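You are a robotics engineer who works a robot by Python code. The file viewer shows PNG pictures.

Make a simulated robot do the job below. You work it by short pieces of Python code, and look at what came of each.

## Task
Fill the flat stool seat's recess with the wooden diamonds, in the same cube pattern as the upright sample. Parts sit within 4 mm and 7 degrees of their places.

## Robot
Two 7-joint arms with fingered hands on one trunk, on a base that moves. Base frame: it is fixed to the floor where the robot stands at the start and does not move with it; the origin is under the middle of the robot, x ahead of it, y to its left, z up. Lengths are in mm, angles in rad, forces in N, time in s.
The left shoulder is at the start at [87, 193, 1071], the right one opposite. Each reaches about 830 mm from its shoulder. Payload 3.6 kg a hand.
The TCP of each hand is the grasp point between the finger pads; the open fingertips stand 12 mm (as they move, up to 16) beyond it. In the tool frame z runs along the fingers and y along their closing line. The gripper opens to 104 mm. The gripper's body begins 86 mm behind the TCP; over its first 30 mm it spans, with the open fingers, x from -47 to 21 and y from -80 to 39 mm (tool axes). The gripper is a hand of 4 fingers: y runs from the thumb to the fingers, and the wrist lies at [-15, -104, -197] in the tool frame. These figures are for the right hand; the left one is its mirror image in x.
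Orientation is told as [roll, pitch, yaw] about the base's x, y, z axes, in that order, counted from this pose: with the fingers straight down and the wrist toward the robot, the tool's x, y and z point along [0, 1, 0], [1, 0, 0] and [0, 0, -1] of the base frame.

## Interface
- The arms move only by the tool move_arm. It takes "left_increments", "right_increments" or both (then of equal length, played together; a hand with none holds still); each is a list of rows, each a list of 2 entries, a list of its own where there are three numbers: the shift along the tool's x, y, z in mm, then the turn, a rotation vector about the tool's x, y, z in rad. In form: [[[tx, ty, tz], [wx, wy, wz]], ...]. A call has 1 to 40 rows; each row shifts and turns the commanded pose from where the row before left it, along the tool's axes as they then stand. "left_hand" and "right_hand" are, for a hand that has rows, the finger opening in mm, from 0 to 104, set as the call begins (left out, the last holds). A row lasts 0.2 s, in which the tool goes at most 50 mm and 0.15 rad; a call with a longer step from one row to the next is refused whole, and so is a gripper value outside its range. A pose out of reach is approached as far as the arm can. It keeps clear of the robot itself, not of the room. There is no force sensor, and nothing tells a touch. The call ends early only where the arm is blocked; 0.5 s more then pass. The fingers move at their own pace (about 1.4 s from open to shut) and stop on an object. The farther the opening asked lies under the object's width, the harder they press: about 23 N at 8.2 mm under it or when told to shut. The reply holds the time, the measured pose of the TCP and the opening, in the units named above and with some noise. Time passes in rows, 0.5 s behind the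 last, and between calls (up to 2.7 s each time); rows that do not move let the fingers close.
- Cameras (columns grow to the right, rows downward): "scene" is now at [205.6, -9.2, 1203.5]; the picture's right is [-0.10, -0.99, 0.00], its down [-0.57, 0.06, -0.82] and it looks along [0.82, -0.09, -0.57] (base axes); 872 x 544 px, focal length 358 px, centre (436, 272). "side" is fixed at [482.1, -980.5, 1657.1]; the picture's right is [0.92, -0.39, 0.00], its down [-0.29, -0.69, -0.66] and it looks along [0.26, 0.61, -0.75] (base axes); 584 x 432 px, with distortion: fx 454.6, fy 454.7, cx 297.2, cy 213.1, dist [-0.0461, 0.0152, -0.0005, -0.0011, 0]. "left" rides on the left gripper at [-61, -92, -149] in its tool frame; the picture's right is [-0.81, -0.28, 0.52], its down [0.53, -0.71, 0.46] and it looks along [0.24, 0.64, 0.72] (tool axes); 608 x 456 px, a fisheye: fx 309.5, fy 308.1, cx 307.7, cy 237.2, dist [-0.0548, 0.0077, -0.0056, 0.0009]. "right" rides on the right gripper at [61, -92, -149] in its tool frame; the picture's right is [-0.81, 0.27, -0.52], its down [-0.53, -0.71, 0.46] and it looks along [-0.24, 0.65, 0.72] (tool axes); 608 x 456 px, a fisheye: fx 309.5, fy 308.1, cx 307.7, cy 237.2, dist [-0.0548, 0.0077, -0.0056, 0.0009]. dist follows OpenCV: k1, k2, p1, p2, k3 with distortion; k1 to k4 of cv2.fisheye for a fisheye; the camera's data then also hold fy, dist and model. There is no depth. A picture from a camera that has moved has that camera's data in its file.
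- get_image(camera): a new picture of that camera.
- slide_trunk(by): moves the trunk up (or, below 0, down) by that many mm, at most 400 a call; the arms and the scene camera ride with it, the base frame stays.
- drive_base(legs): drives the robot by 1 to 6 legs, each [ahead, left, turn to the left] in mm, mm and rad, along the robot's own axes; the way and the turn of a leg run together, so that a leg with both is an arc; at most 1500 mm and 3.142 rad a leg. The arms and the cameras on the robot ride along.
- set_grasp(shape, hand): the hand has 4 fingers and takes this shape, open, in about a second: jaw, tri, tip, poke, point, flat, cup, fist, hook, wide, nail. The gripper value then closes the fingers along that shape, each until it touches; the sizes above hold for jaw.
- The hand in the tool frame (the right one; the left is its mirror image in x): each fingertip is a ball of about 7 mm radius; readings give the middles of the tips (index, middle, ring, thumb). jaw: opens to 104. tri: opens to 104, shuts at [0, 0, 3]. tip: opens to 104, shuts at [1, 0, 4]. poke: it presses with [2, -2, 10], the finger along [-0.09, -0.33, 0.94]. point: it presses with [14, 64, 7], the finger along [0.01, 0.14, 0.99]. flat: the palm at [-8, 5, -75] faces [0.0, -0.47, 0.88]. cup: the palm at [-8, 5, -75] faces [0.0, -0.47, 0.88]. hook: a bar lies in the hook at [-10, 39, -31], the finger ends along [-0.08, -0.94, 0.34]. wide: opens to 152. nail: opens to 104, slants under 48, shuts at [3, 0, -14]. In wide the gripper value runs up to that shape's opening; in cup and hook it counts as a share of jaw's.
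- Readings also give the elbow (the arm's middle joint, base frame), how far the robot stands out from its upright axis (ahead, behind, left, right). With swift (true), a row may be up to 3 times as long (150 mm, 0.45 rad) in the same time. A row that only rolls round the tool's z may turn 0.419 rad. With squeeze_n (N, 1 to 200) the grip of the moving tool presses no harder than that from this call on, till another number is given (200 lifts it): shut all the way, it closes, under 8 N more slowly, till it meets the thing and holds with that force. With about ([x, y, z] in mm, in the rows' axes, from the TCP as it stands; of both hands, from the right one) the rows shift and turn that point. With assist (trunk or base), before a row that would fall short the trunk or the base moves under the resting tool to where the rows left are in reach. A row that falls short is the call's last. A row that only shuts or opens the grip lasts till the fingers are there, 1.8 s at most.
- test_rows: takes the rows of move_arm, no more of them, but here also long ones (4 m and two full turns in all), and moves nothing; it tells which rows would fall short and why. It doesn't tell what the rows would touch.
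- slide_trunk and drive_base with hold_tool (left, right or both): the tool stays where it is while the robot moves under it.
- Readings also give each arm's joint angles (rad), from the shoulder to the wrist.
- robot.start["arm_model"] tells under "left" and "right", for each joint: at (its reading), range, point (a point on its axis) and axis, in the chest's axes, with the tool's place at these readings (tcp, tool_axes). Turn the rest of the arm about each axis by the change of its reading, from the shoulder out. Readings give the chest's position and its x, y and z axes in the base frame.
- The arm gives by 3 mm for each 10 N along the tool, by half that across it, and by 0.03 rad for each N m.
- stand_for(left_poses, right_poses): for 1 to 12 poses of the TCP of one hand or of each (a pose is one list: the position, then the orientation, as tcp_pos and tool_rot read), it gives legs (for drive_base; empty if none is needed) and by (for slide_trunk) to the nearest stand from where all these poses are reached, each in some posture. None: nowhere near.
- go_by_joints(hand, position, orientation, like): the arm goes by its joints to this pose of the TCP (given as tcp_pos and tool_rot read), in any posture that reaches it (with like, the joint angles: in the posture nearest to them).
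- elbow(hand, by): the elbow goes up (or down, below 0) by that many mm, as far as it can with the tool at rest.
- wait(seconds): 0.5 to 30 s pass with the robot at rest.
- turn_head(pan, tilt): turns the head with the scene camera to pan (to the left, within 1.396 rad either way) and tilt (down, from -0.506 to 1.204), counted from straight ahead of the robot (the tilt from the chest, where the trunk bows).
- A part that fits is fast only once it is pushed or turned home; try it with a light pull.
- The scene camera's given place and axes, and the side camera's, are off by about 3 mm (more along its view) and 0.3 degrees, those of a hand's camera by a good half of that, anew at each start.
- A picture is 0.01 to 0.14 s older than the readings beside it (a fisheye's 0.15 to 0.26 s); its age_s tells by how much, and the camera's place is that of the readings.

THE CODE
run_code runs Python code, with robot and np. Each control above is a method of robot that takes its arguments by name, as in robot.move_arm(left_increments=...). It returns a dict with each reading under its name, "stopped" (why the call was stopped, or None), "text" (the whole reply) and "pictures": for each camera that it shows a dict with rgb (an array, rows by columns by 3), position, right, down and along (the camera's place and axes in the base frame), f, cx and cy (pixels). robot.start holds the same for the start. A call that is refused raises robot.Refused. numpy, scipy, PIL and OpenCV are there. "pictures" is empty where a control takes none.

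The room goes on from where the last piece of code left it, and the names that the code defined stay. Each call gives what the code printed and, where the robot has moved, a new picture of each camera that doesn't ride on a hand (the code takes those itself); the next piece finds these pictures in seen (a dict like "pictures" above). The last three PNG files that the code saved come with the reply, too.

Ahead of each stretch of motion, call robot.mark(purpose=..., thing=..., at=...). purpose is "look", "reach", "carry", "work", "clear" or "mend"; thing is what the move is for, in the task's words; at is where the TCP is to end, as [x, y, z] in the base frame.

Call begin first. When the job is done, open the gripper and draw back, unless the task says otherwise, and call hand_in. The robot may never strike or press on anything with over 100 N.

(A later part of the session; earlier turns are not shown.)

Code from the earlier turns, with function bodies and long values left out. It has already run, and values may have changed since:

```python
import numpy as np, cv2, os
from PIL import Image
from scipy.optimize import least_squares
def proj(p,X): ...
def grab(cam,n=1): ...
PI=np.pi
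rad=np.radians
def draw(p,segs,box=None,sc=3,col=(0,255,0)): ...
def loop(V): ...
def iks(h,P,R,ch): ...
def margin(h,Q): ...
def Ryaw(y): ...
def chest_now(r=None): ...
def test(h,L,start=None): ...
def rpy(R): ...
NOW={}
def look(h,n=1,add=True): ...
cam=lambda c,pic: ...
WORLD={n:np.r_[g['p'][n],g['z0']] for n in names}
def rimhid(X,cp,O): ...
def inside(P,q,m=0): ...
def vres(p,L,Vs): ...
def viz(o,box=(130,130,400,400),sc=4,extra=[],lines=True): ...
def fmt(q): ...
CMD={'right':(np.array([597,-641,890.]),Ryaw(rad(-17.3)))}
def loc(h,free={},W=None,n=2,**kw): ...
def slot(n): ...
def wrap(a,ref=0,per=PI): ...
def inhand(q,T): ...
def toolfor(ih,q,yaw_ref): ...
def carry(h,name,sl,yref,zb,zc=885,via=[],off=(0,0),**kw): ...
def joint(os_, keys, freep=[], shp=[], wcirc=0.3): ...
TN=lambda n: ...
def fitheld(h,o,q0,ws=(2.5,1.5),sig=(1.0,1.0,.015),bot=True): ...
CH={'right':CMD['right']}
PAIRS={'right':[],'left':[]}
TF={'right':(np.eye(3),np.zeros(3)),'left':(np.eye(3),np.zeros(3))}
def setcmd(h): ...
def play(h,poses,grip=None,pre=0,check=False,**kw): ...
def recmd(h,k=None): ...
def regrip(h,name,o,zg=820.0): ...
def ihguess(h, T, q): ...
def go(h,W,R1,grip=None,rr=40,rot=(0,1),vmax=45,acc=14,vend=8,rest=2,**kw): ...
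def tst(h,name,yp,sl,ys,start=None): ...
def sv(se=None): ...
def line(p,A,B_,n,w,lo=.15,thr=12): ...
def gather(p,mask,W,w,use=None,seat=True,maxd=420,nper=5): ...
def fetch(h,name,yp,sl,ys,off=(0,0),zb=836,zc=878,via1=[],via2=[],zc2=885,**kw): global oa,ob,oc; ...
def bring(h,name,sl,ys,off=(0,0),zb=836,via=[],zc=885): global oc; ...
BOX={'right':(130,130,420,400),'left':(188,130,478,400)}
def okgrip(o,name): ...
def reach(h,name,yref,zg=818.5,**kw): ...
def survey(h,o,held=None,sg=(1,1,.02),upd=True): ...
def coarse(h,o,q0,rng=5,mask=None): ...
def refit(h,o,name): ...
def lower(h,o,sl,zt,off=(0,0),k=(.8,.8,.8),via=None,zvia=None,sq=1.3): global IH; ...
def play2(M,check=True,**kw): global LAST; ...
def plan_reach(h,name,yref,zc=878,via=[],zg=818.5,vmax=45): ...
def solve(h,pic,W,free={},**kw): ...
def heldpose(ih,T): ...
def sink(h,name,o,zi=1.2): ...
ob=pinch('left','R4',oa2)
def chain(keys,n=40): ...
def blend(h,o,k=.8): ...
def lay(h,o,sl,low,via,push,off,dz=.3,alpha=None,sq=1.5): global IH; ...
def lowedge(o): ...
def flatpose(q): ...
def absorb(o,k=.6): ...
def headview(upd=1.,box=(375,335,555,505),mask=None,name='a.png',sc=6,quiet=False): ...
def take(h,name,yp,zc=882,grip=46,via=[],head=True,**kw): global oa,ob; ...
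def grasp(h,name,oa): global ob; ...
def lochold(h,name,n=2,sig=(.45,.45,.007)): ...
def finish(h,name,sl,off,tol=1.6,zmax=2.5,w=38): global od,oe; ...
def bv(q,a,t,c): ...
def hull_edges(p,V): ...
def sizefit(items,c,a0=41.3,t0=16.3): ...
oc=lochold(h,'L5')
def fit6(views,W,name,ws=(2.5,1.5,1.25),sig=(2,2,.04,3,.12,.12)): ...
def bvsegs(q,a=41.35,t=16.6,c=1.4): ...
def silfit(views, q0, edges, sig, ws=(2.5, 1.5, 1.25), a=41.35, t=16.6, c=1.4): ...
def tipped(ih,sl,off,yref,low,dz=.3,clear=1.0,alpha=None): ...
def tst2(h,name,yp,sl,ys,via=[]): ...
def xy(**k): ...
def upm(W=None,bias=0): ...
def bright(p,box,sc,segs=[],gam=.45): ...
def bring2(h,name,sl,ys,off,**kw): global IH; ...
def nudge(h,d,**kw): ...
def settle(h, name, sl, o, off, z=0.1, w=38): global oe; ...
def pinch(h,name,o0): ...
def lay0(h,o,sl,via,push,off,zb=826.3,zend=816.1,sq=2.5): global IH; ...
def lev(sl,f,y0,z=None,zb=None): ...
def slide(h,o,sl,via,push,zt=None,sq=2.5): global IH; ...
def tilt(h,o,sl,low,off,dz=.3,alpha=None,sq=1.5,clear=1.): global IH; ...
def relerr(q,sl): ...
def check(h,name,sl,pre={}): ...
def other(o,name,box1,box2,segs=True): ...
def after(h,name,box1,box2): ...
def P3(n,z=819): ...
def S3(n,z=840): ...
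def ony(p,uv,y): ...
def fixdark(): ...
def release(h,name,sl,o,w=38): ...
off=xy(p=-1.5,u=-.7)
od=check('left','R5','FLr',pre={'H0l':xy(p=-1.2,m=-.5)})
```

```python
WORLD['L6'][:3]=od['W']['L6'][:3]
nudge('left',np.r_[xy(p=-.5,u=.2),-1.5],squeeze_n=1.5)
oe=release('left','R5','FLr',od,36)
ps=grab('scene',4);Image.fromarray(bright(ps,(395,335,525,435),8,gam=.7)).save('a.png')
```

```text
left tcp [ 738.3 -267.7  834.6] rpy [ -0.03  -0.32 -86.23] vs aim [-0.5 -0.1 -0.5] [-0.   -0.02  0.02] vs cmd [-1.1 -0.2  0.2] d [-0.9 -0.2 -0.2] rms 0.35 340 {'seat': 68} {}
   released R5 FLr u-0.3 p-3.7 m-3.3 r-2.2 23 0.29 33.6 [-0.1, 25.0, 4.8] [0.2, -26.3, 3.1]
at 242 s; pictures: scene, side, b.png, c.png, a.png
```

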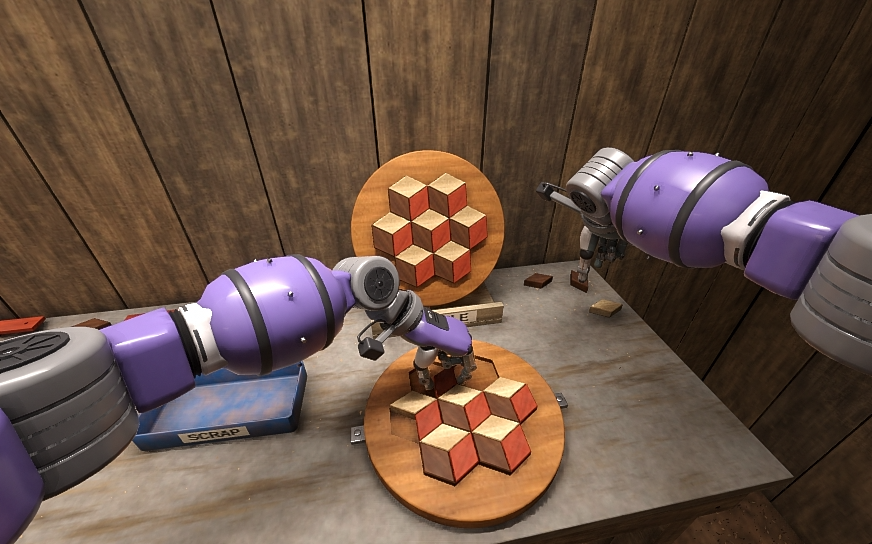

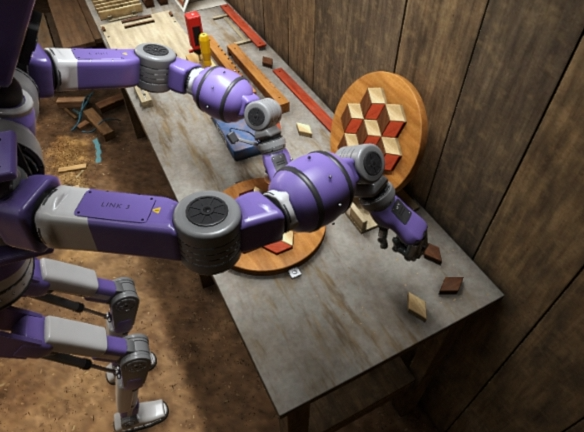

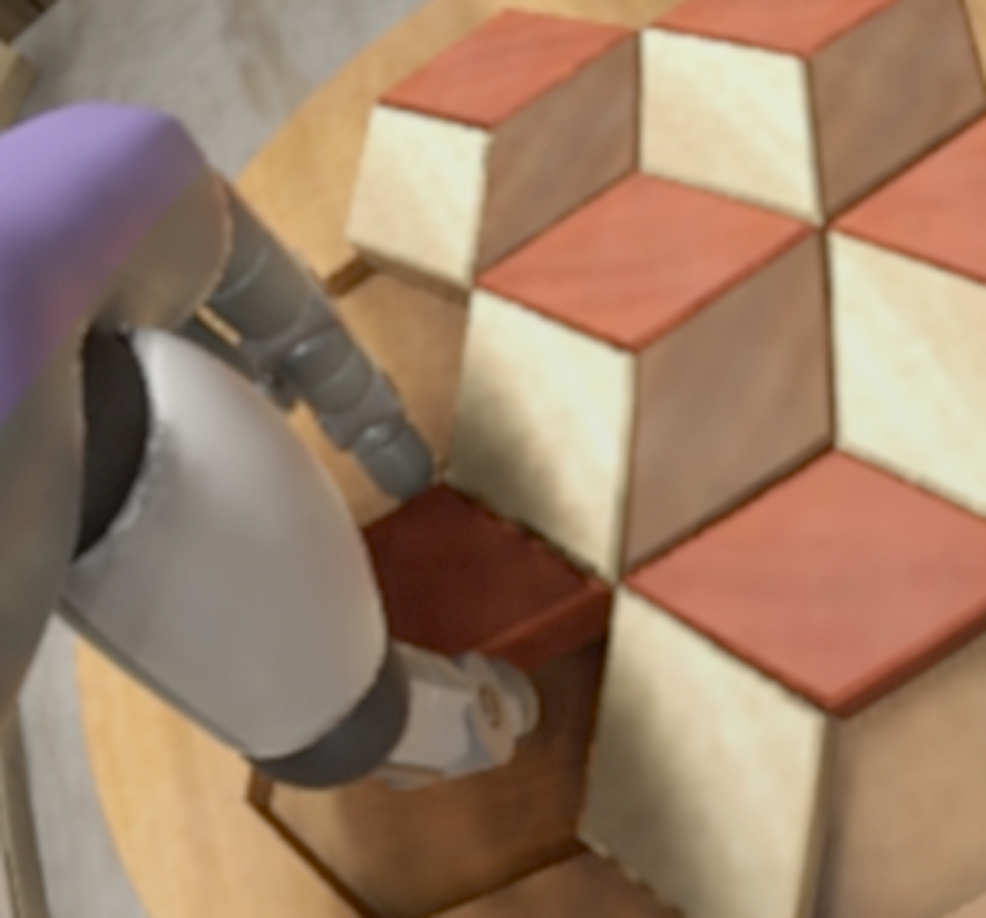

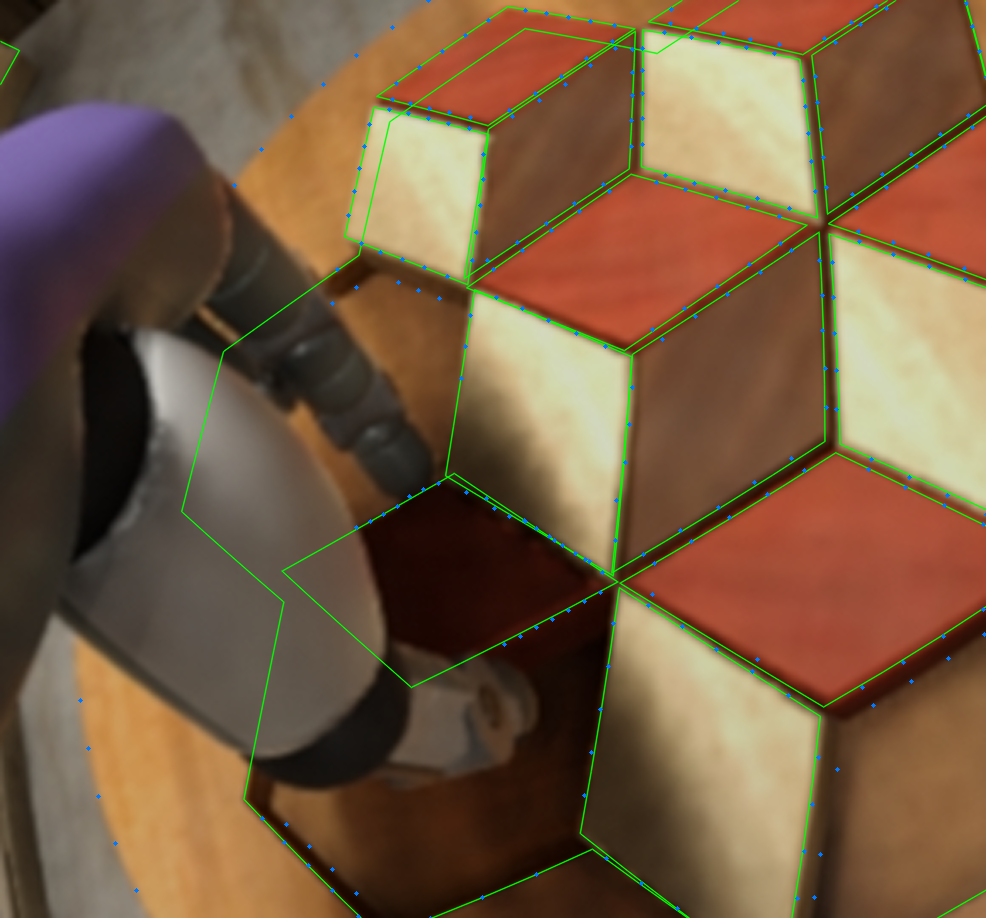

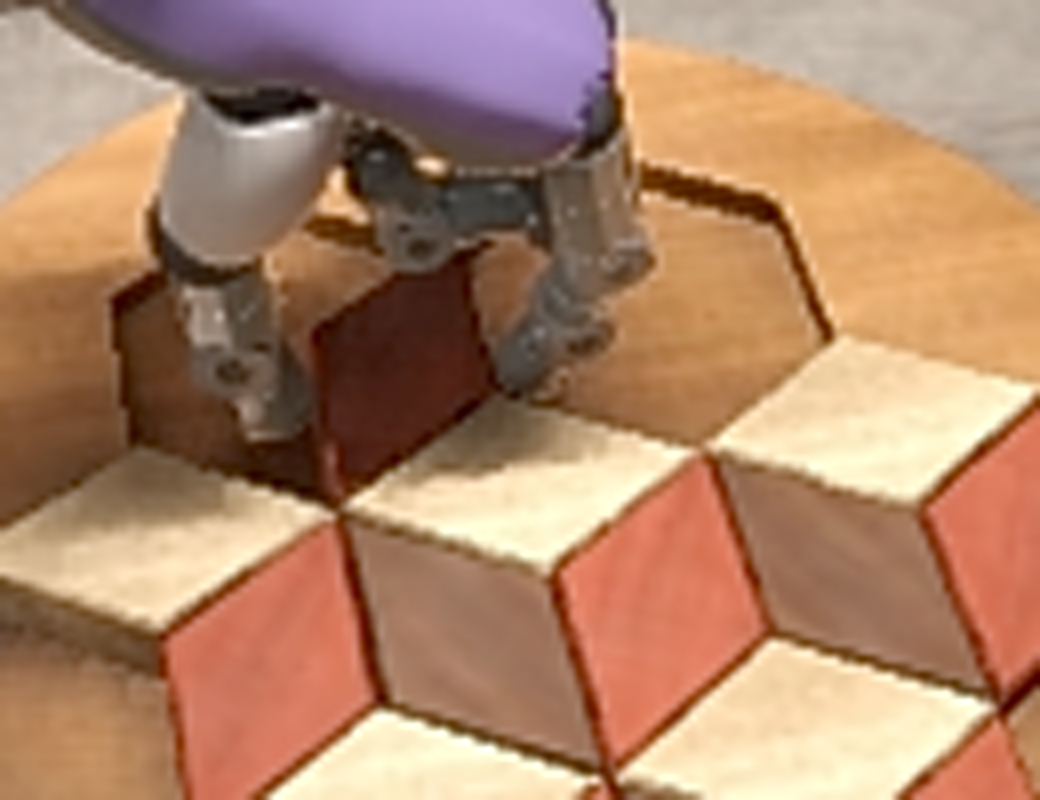

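```python
WORLD['R5'][:3]=slot('FLr')[:3]+[*xy(p=-1.5,u=-.8),0]
h='left';recmd(h);NOW[h]=CMD[h];P=NOW[h][0];T_=(732,118,930)
robot.mark(purpose='clear',thing=TN('R5'),at=list(T_))
r=go(h,[(P[0],P[1],885),T_],rad(-16),46,rr=40,rot=(.08,1),check=True,rest=1)
print(r['left_elbow'],r['left_joint angles'])
_=headview(); print(upm(bias=.6))
```

```text
[376.0, 275.8, 1156.9] [1.965, 1.283, -1.597, 1.812, 1.309, -0.843, 0.347]
   head: NRr [-0.2 -1.6] -0.9 (20,0.21); NRd [ 0.6 -1.5] -1.5 (15,0.34); NLr [-0.5 -1.1] -0.1 (20,0.32); NRl [-0.  -1.1] 1.1 (20,0.08); Rd [ 2.  -1.1] -1.3 (15,0.32); Rr [ 0.4 -1.6] -0.5 (20,0.18); H0r [ 1.4 -1.2] 1.6 (15,0.18); NLd [-2.  -0.1] 0.4 (15,0.41); NLl [-0.7 -0.1] 0.8 (20,0.11); H0d [ 0.6 -1.1] -0.7 (15,0.24); Lr [-1.   0.1] -1.8 (23,0.41); Ll [-0.4 -0.3] -1.5 (25,0.14); Rl [-0.   0.7] 0.9 (20,0.11); H0l [-1.1  0. ] -0.2 (20,0.11); FLr [ 0.9 -0.9] -0.2 (24,0.44)
NRr u-1.5 p-1.5 m-0.0 r-0.9; NRd u-1.5 p-0.8 m0.6 r-1.5; NLr u-1.0 p-1.5 m-0.5 r-0.1; NRl u-1.1 p-1.1 m-0.1 r1.1; Rd u-1.2 p0.5 m1.7 r-1.3; Rr u-1.6 p-1.0 m0.5 r-0.5; H0r u-1.2 p0.0 m1.3 r1.6; NLd u0.1 p-2.2 m-2.3 r0.4; NLl u0.0 p-1.1 m-1.1 r0.8; H0d u-1.1 p-0.6 m0.5 r-0.7; Lr u0.2 p-1.3 m-1.5 r-1.8; Ll u-0.2 p-1.0 m-0.7 r-1.5; Rl u0.8 p-0.1 m-0.9 r0.9; H0l u0.1 p-1.4 m-1.5 r-0.2; FLr u-0.9 p-0.3 m0.6 r-0.2
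at 246 s; pictures: scene, side, a.png
```

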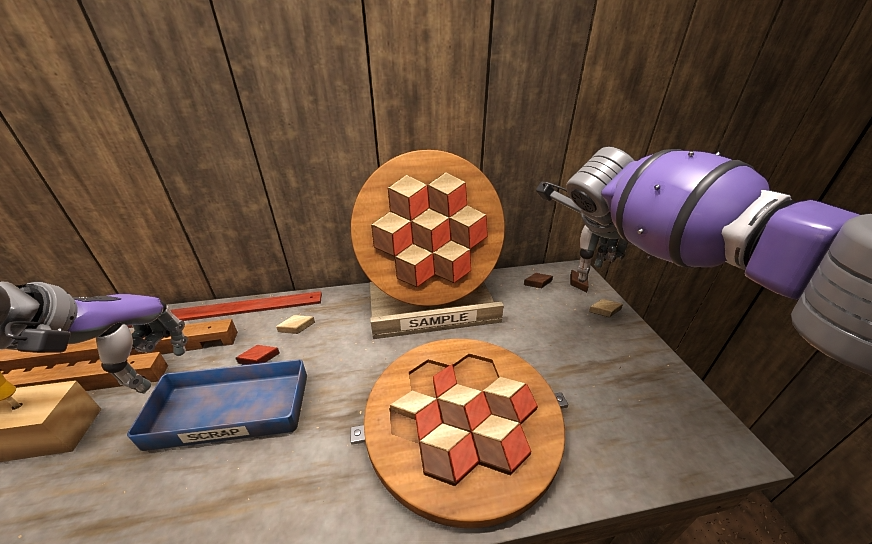

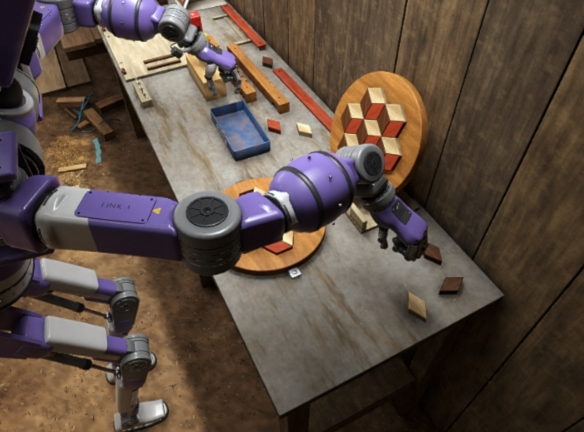

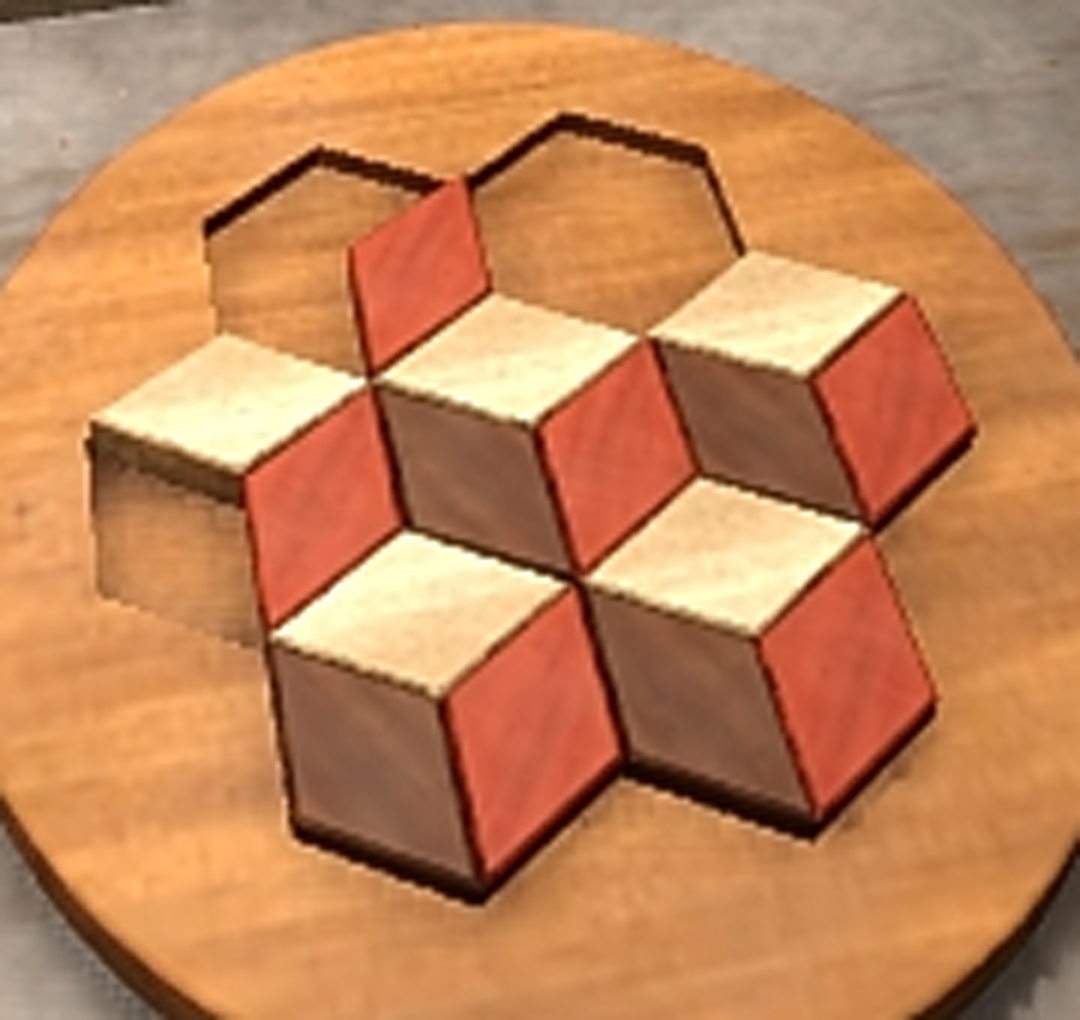

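```python
fixdark();WORLD['R4'][:3]=slot('H0r')[:3]+[*xy(u=-1.2,p=-.8),.01]
q=WORLD['D2'];robot.mark(purpose='reach',thing=TN('D2'),at=[round(float(q[0]),1),round(float(q[1]),1),818.2])
r=robot.drive_base(legs=[[119,-57,0]]);print(r['stopped'],r['robot x, y, heading'])
if not r['stopped']:
    r=robot.slide_trunk(by=-50)
LAST=r;print(r['text'])
```

```text
None [309.6, -260.3, 0.0]
time_s: 248.8
left_tcp_pos: [851.0, 61.1, 879.4]
left_tool_rot: [0.0, 0.0, -0.275]
left_width: 42.1
left_shape: tip
left_fingertips: [[-0.2, 29.5, 3.9], [8.8, -3.4, -47.3], [25.2, -7.6, -54.8], [0.4, -29.9, 3.0]]
left_joint angles: [1.365, 1.225, -0.794, 1.847, 1.196, -1.056, 0.272]
left_elbow: [489.0, 221.9, 1048.2]
right_tcp_pos: [1004.7, -613.2, 881.1]
right_tool_rot: [0.001, 0.005, -0.909]
right_width: 46.2
right_shape: tip
right_fingertips: [[0.5, 28.3, 3.1], [-9.6, -3.9, -48.2], [-25.0, -7.5, -55.8], [0.1, -30.7, 4.0]]
right_joint angles: [1.682, 0.518, -0.744, 1.021, 0.335, -1.545, 1.093]
right_elbow: [648.8, -588.9, 1021.3]
trunk travel left (down, up): [-353.0, 183.0]
robot x, y, heading: [309.8, -260.4, 0.0]
stands out: [739.0, 272.0, 551.0, 409.0]
chest position: [367.6, -258.9, 1131.4]
chest axes: [[0.8533, -0.0001, -0.5213], [0.0001, 1.0, 0.0], [0.5213, -0.0001, 0.8533]]
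head pan, tilt: [-0.105, 0.607]
at 249 s; pictures: scene, side
```

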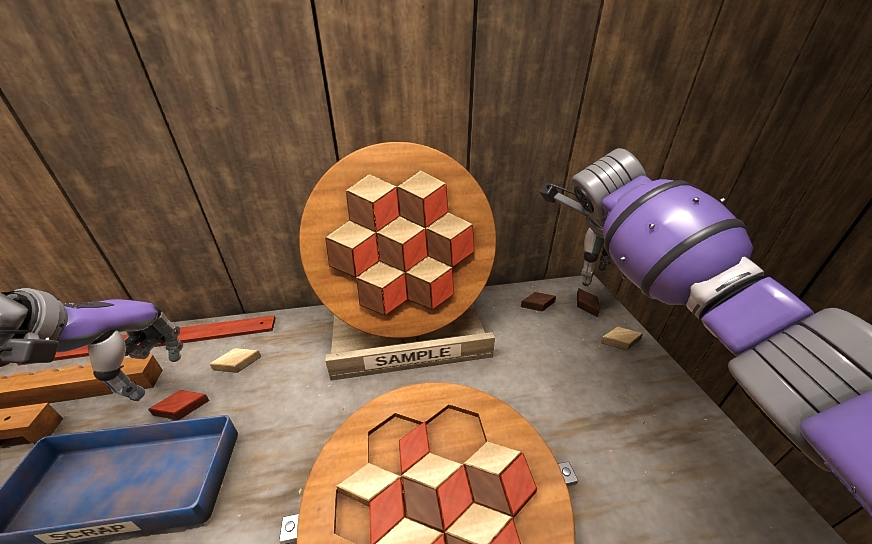

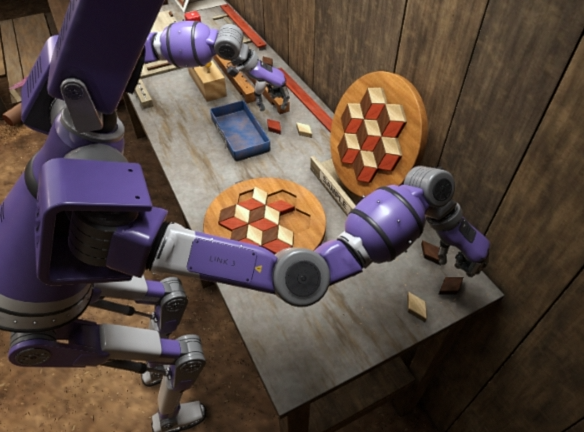

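```python
robot.mark(purpose='look',thing='stool seat',at=[1004.7,-613.2,881.1])
r=robot.turn_head(pan=0.0,tilt=.95);LAST=r
def rebase():
    for h in('left','right'):
        p=look(h,3);CH[h]=NOW[h];PAIRS[h]=[];TF[h]=(np.eye(3),np.zeros(3));setcmd(h)
rebase()
oR=loc('right',{'D2':(2,2,.05),'D1':(2,2,.05),'L1':(2,2,.05)},ws=(5,2.5,1.5));print([fmt(oR['W'][n]) for n in('D2','D1','L1')],[fmt(WORLD[n]) for n in('D2','D1','L1')])
oL=loc('left',{'R7':(2,2,.05),'L7':(2,2,.05)},ws=(5,2.5,1.5));print([fmt(oL['W'][n]) for n in('R7','L7')],[fmt(WORLD[n]) for n in('R7','L7')])
Image.fromarray(viz(oR,(0,0,608,456),1.8)).save('b.png');Image.fromarray(viz(oL,(0,0,608,456),1.8)).save('c.png')
ps=grab('scene',3);c=cam('scene',ps);uv=proj(c,sv()[:18]);HB=tuple(int(v) for v in np.r_[uv.min(0)-22,uv.max(0)+15]);print(HB)
_=headview(box=HB,sc=4.5,upd=0)
```

```text
right tcp [1004.5 -611.9  879.1] rpy [  0.12   0.15 -52.07] vs aim [ 0.  -0.1 -0.8] [-0.01 -0.01  0.  ] vs cmd [ 0.  -0.1 -0.8] d [ 0.  -0.1 -0.8] rms 0.31 67 {'D2': 21, 'D1': 21, 'L1': 25, 'seat': 0} {'D2': 0.27, 'D1': 0.45, 'L1': 0.16}
[array([1006.1, -614. ,    7.1,  800.6]), array([1016.9, -519.8,   94.1,  800.6]), array([ 907.2, -628.1,   89.2,  800.6])] [array([1005.4, -613.7,    8.1,  800.6]), array([1017.6, -520.3,   96.2,  800.6]), array([ 907.2, -628.1,   90.1,  800.6])]
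left tcp [851.5  63.  878.7] rpy [ -0.06  -0.13 -15.73] vs aim [ 0.2 -0.3 -0.8] [-0.01  0.02  0.03] vs cmd [ 0.2 -0.3 -0.8] d [ 0.1 -0.3 -0.8] rms 0.2 69 {'R7': 25, 'L7': 30, 'seat': 14} {'R7': 0.15, 'L7': 0.24}
[array([851.2,  61.7, 104. , 800.6]), array([927.9,  10.2, 106.7, 800.6])] [array([851.1,  61.3, 103.9, 800.6]), array([927.3,  10.2, 107.2, 800.6])]
(346, 235, 564, 433)
   head: NRr [-0.1 -1.6] -0.8 (20,0.24); NRd [-1.9 -1.3] -1.3 (15,0.35); NLr [-0.5 -1. ] -0.2 (25,0.38); NRl [-0.1 -1.2] 1.1 (20,0.11); Rd [ 1.3 -1. ] -1.1 (15,0.32); Rr [ 0.5 -1.5] -0.1 (20,0.16); H0r [ 0.4 -1.1] 0.8 (19,0.53); NLd [-1.4  0.4] 0.8 (19,0.39); NLl [-0.8  0.1] 0.7 (20,0.10); H0d [ 0.3 -0.7] -0.6 (20,0.40); Lr [-1.  -0.1] -1.7 (24,0.50); Ll [-0.5  0. ] -1.6 (25,0.09); Rl [-0.1  0.8] 1.0 (20,0.11); H0l [-1.2  0.1] -0.6 (20,0.13); FLr [-0.5  0. ] -1.7 (20,0.24)
at 250 s; pictures: scene, side, b.png, c.png, a.png
```

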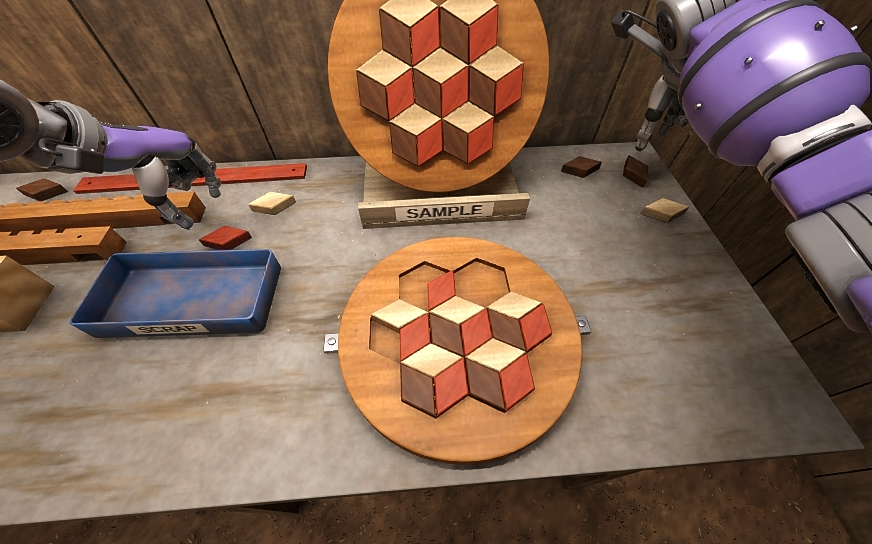

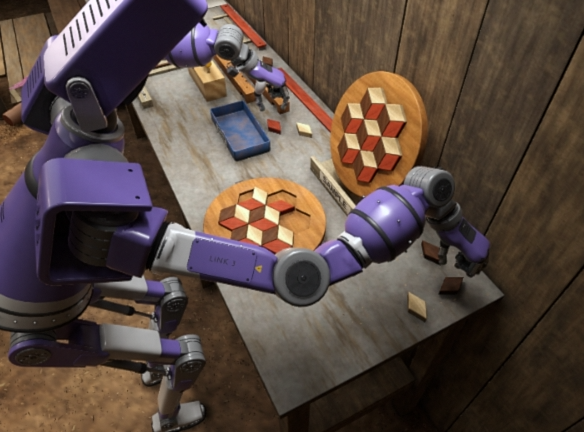

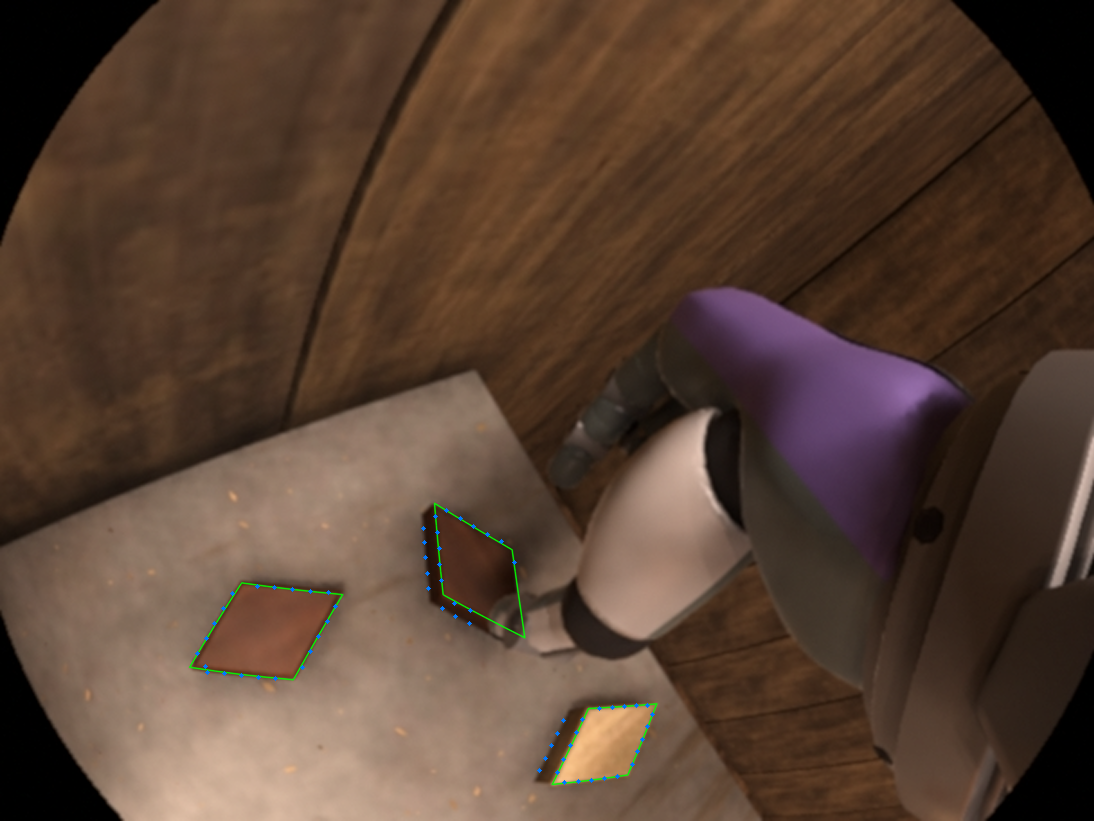

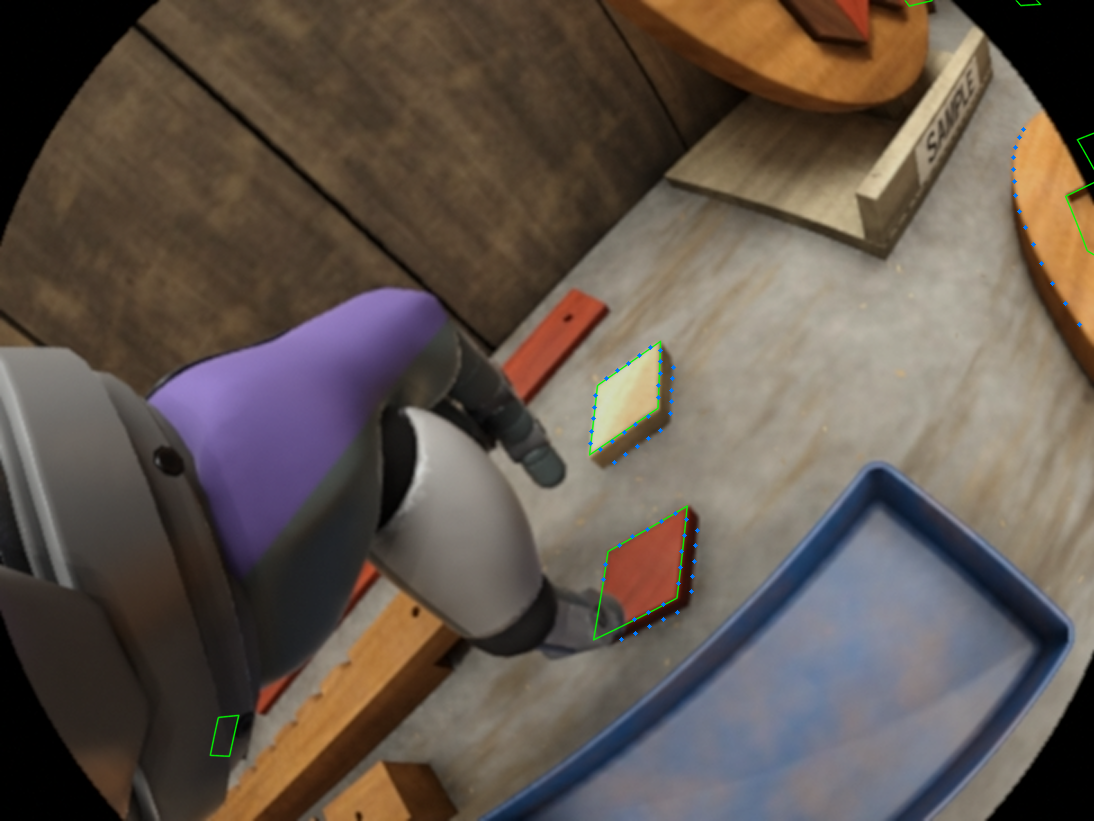

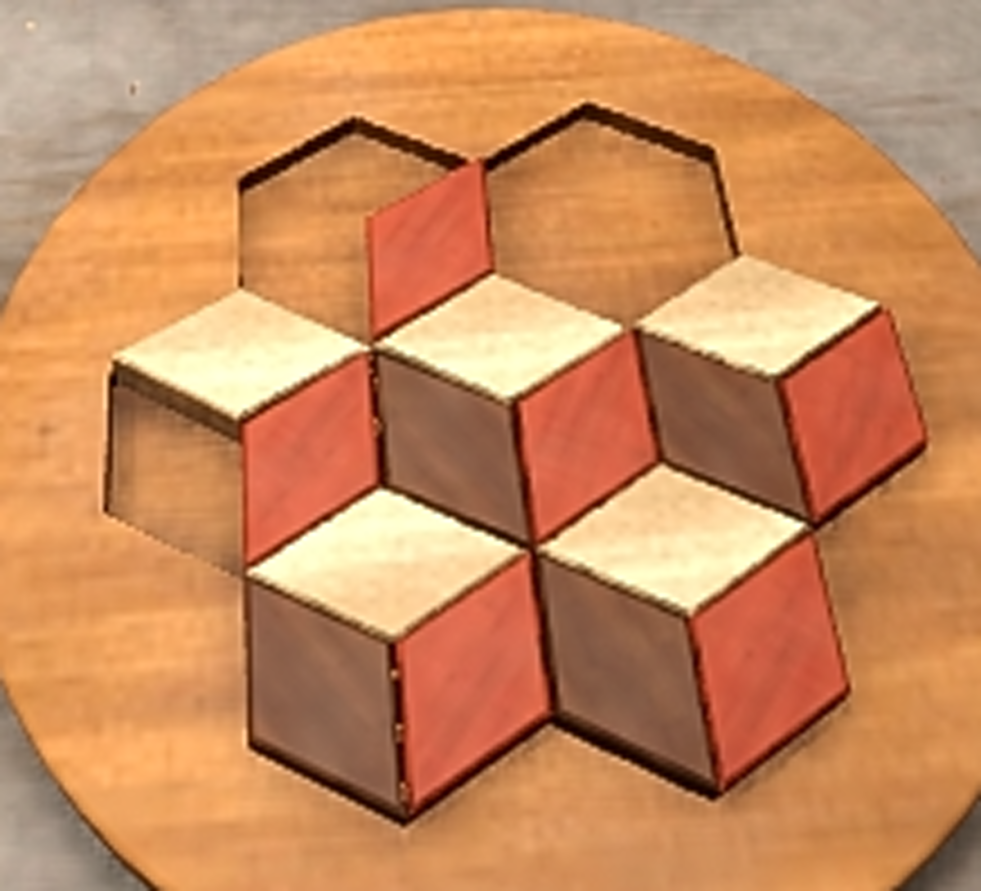

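```python
for n in('D2','D1','L1'):WORLD[n][:3]=oR['W'][n][:3]
for n in('R7','L7'):WORLD[n][:3]=oL['W'][n][:3]
def headview2(**k):return _hv(**dict(dict(box=HB,sc=4.5),**k))
if '_hv' not in globals():_hv=headview
headview=headview2
cs=cam('scene',grab('scene',4));c2=cam('side',grab('side',4));cr=oR['c']
def disc(x):
    n=np.array([np.cos(x[3])*np.cos(x[4]),np.sin(x[3])*np.cos(x[4]),-np.sin(x[4])]);e1=np.cross([0,0,1],n);e1/=np.linalg.norm(e1);e2=np.cross(n,e1);t=np.linspace(0,2*PI,721)
    return x[:3]+x[5]*(np.outer(np.cos(t),e1)+np.outer(np.sin(t),e2)),n
pts=[(cs,[(329,50),(335,100),(360,155),(400,184),(440,191),(490,175),(530,125),(547,70),(546,25)]),(c2,[(332,120),(340,95),(360,76),(380,71),(402,80),(418,105),(420,135),(410,170),(390,192),(368,197),(345,182),(333,155)])]
def f(x):
    D,n=disc(x);return np.r_[np.concatenate([[np.linalg.norm(proj(c,D)-p,axis=1).min() for p in P] for c,P in pts]),(x[5]-147.6)/3]
s=least_squares(f,[960,-265,970,.07,.2,147.6],x_scale=[10,10,10,.1,.1,10],diff_step=1e-3);print(np.round(s.x,2),np.round(s.fun,1));D,n=disc(s.x);DISC=s.x
print(np.round(D[np.argmin(D[:,1])]),np.round(D[np.argmax(D[:,1])]),np.round(D[np.argmin(D[:,2])]),np.round(D[np.argmax(D[:,2])]))
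Image.fromarray(draw(cs,loop(D[::10]),(300,0,700,240),3)).save('a.png');Image.fromarray(draw(c2,loop(D[::10]),(300,50,520,300),4)).save('b.png')
```

```text
[ 974.44 -267.58  979.53    0.1     0.39  146.52] [ 0.5  2.5  1.1  1.5  1.3  0.7  3.3  1.   2.7  0.2  1.1  0.4  0.5  0.4  1.2  0.6  0.9  0.4  0.4  0.6  1.  -0.4]
[ 987. -413.  974.] [ 962. -122.  985.] [ 918. -273.  844.] [1030. -262. 1115.]
at 250 s; pictures: a.png, b.png
```

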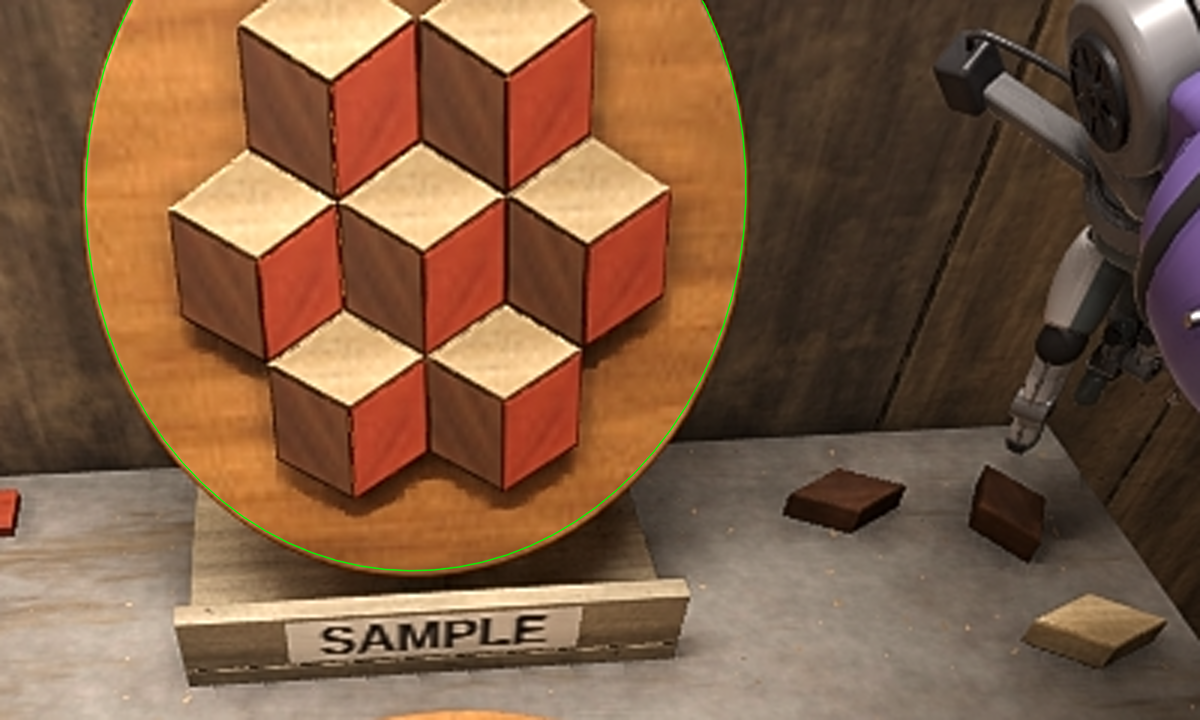

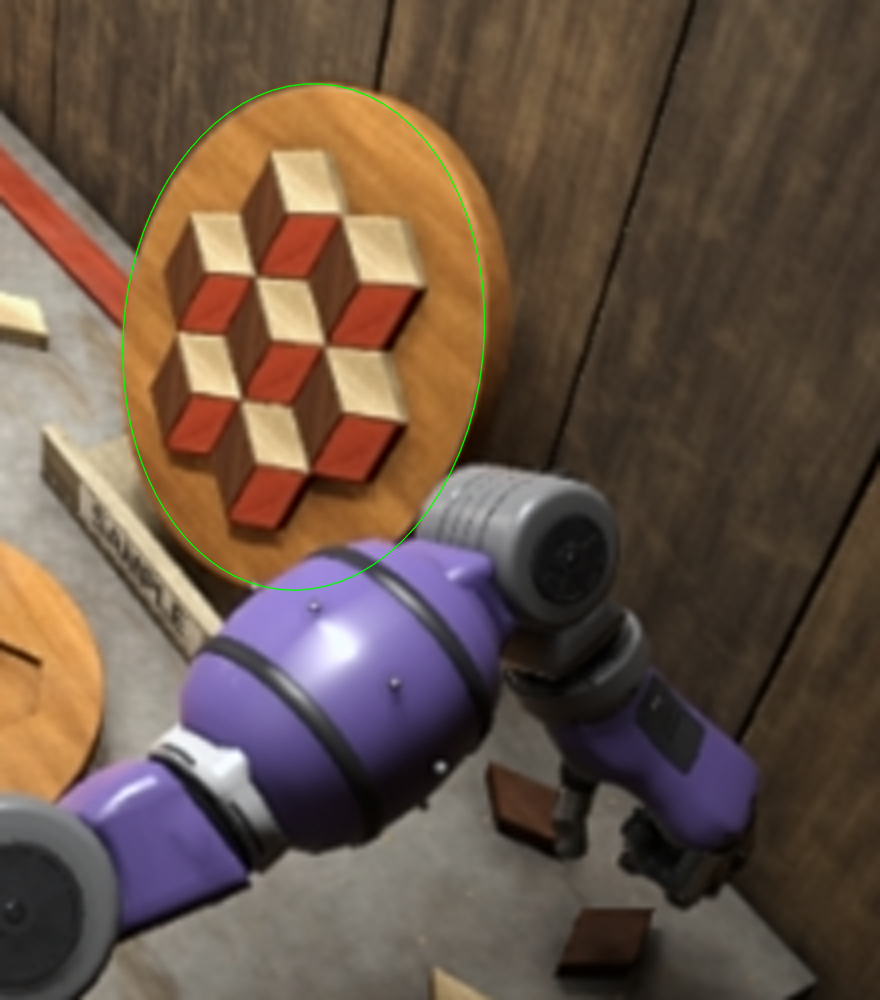

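```python
recmd('right');recmd('left');NOW['right']=CMD['right'];NOW['left']=CMD['left']
def P4(n,z,y):return (WORLD[n][0],WORLD[n][1],z,y)
def S4(n,z,y):return (slot(n)[0],slot(n)[1],z,y)
L=[P4('D2',818,-53),P4('D2',880,-53),(880,-550,884,-42),S4('FRd',884,-26),S4('FRd',838,-26),S4('FRd',884,-26),(860,-480,884,5),P4('D1',880,34),P4('D1',818,34),P4('D1',880,34),(860,-480,884,15),S4('Ld',884,-26),S4('Ld',838,-26)]
print(test('right',L,NOW['right']))
ch=chest_now()
for y in(34,-26):
    for z in(818,880):
        Q,E,d=iks('right',np.r_[WORLD['D1'][:2],z],Ryaw(rad(y)),ch);k=(Q[:,5]<0);print(y,z,round(d),k.sum(),np.round(margin('right',Q[k]).max(),2) if k.any() else None)
```

```text
every row is in reach
34 818 581 49 0.7
34 880 573 54 0.79
-26 818 543 41 0.93
-26 880 535 41 0.86
at 250 s; pictures: scene, side
```

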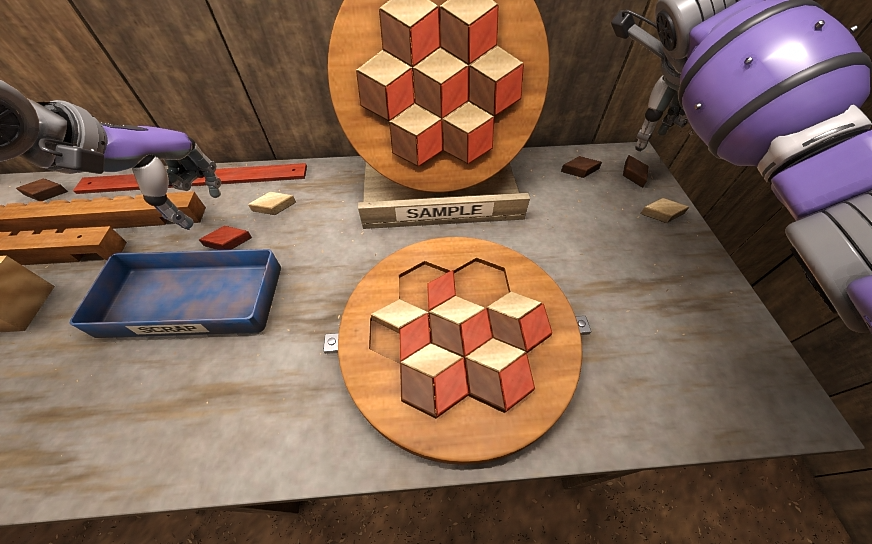

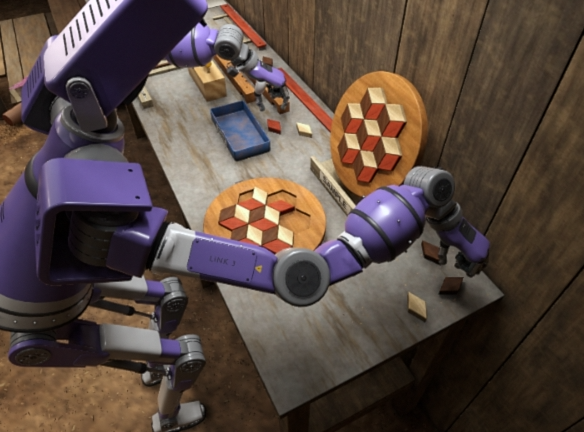

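```python
ok=take('right','D2',-52,zc=872,head=False);print(ok)
Image.fromarray(viz(ob,BOX['right'],3)).save('a.png')
if ok: bring2('right','D2','FRd',-26,xy(u=-4,m=3),via=[(870,-545,884)],zc=882)
```

```text
right tcp [1006.5 -614.4  817.4] rpy [ -0.19  -0.12 -52.98] vs aim [ 0.3  0.3 -0.8] [-0.19 -0.12 -0.09] vs cmd [ 0.3  0.3 -0.8] d [-0.7  0.1 -2.5] rms 0.37 57 {'D2': 12, 'seat': 0} {'D2': 0.28}
   piece [1005.7 -613.4    7.   800.6] map [1006.1 -614.     7.1  800.6] in tool [-0.1 -1.2  0.4] elbow [646.5, -577.8, 999.3] [1.607, 0.48, -0.754, 0.922, 0.288, -1.414, 1.141]
right tcp [1006.5 -614.3  817.4] rpy [ -0.2   -0.12 -52.97] vs aim [0.  0.1 0. ] [-0.01  0.    0.01] vs cmd [ 0.3  0.4 -0.8] d [-0.6  0.3 -2.4] rms 0.37 45 {'seat': 0} {}
   pinched 31.7 [1005.9 -613.8    7.   800.6] [1006.  -614.1    7.3  800.6] 35 0.19 in tool [-0.3 -0.4  0.4] [0.0, 22.2, 3.6] [0.5, -24.2, 2.5]
True
   elbow [674.5, -562.1, 1058.2] [1.916, 0.45, -1.634, 2.201, 0.787, -1.93, 2.114]
right tcp [ 748.7 -303.9  851.7] rpy [ -0.04  -0.27 -25.91] vs aim [ 0.7  1.3 -1.7] [-0.04 -0.27  0.05] d [-0.8  0.5 -1.3] rms 0.32 251
   held [ 748.3 -303.1   34.5  834.8    0.1   -0.2] slip [0.  0.9 0.2] 34 0.22 w 32.2 [0.0, 22.2, 3.6] [0.5, -24.2, 2.5]
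   hover err [ 2.2 -1.7] 0.2
    NRr u-1.2 p-1.6 m-0.4 r-0.9; NRd u-1.2 p-1.6 m-0.4 r0.0; NLr u-1.0 p-1.0 m0.0 r-0.1; NRl u-1.4 p-1.4 m0.1 r1.1; Rd u-1.4 p-1.0 m0.4 r0.2; Rr u-1.0 p-0.8 m0.2 r-0.3; H0r u-1.1 p-0.6 m0.5 r0.4; NLd u-0.0 p-1.3 m-1.3 r0.0; NLl u0.4 p-0.9 m-1.2 r0.6; H0d u-0.8 p-0.6 m0.2 r-0.8; Lr u0.3 p-1.5 m-1.7 r-1.3; Ll u-0.3 p-0.8 m-0.5 r-1.6; Rl u0.3 p0.2 m-0.1 r0.8; H0l u-0.1 p-1.2 m-1.1 r0.1; FLr u-0.5 p-0.5 m-0.1 r-1.0
at 257 s; pictures: scene, side, a.png, b.png
```

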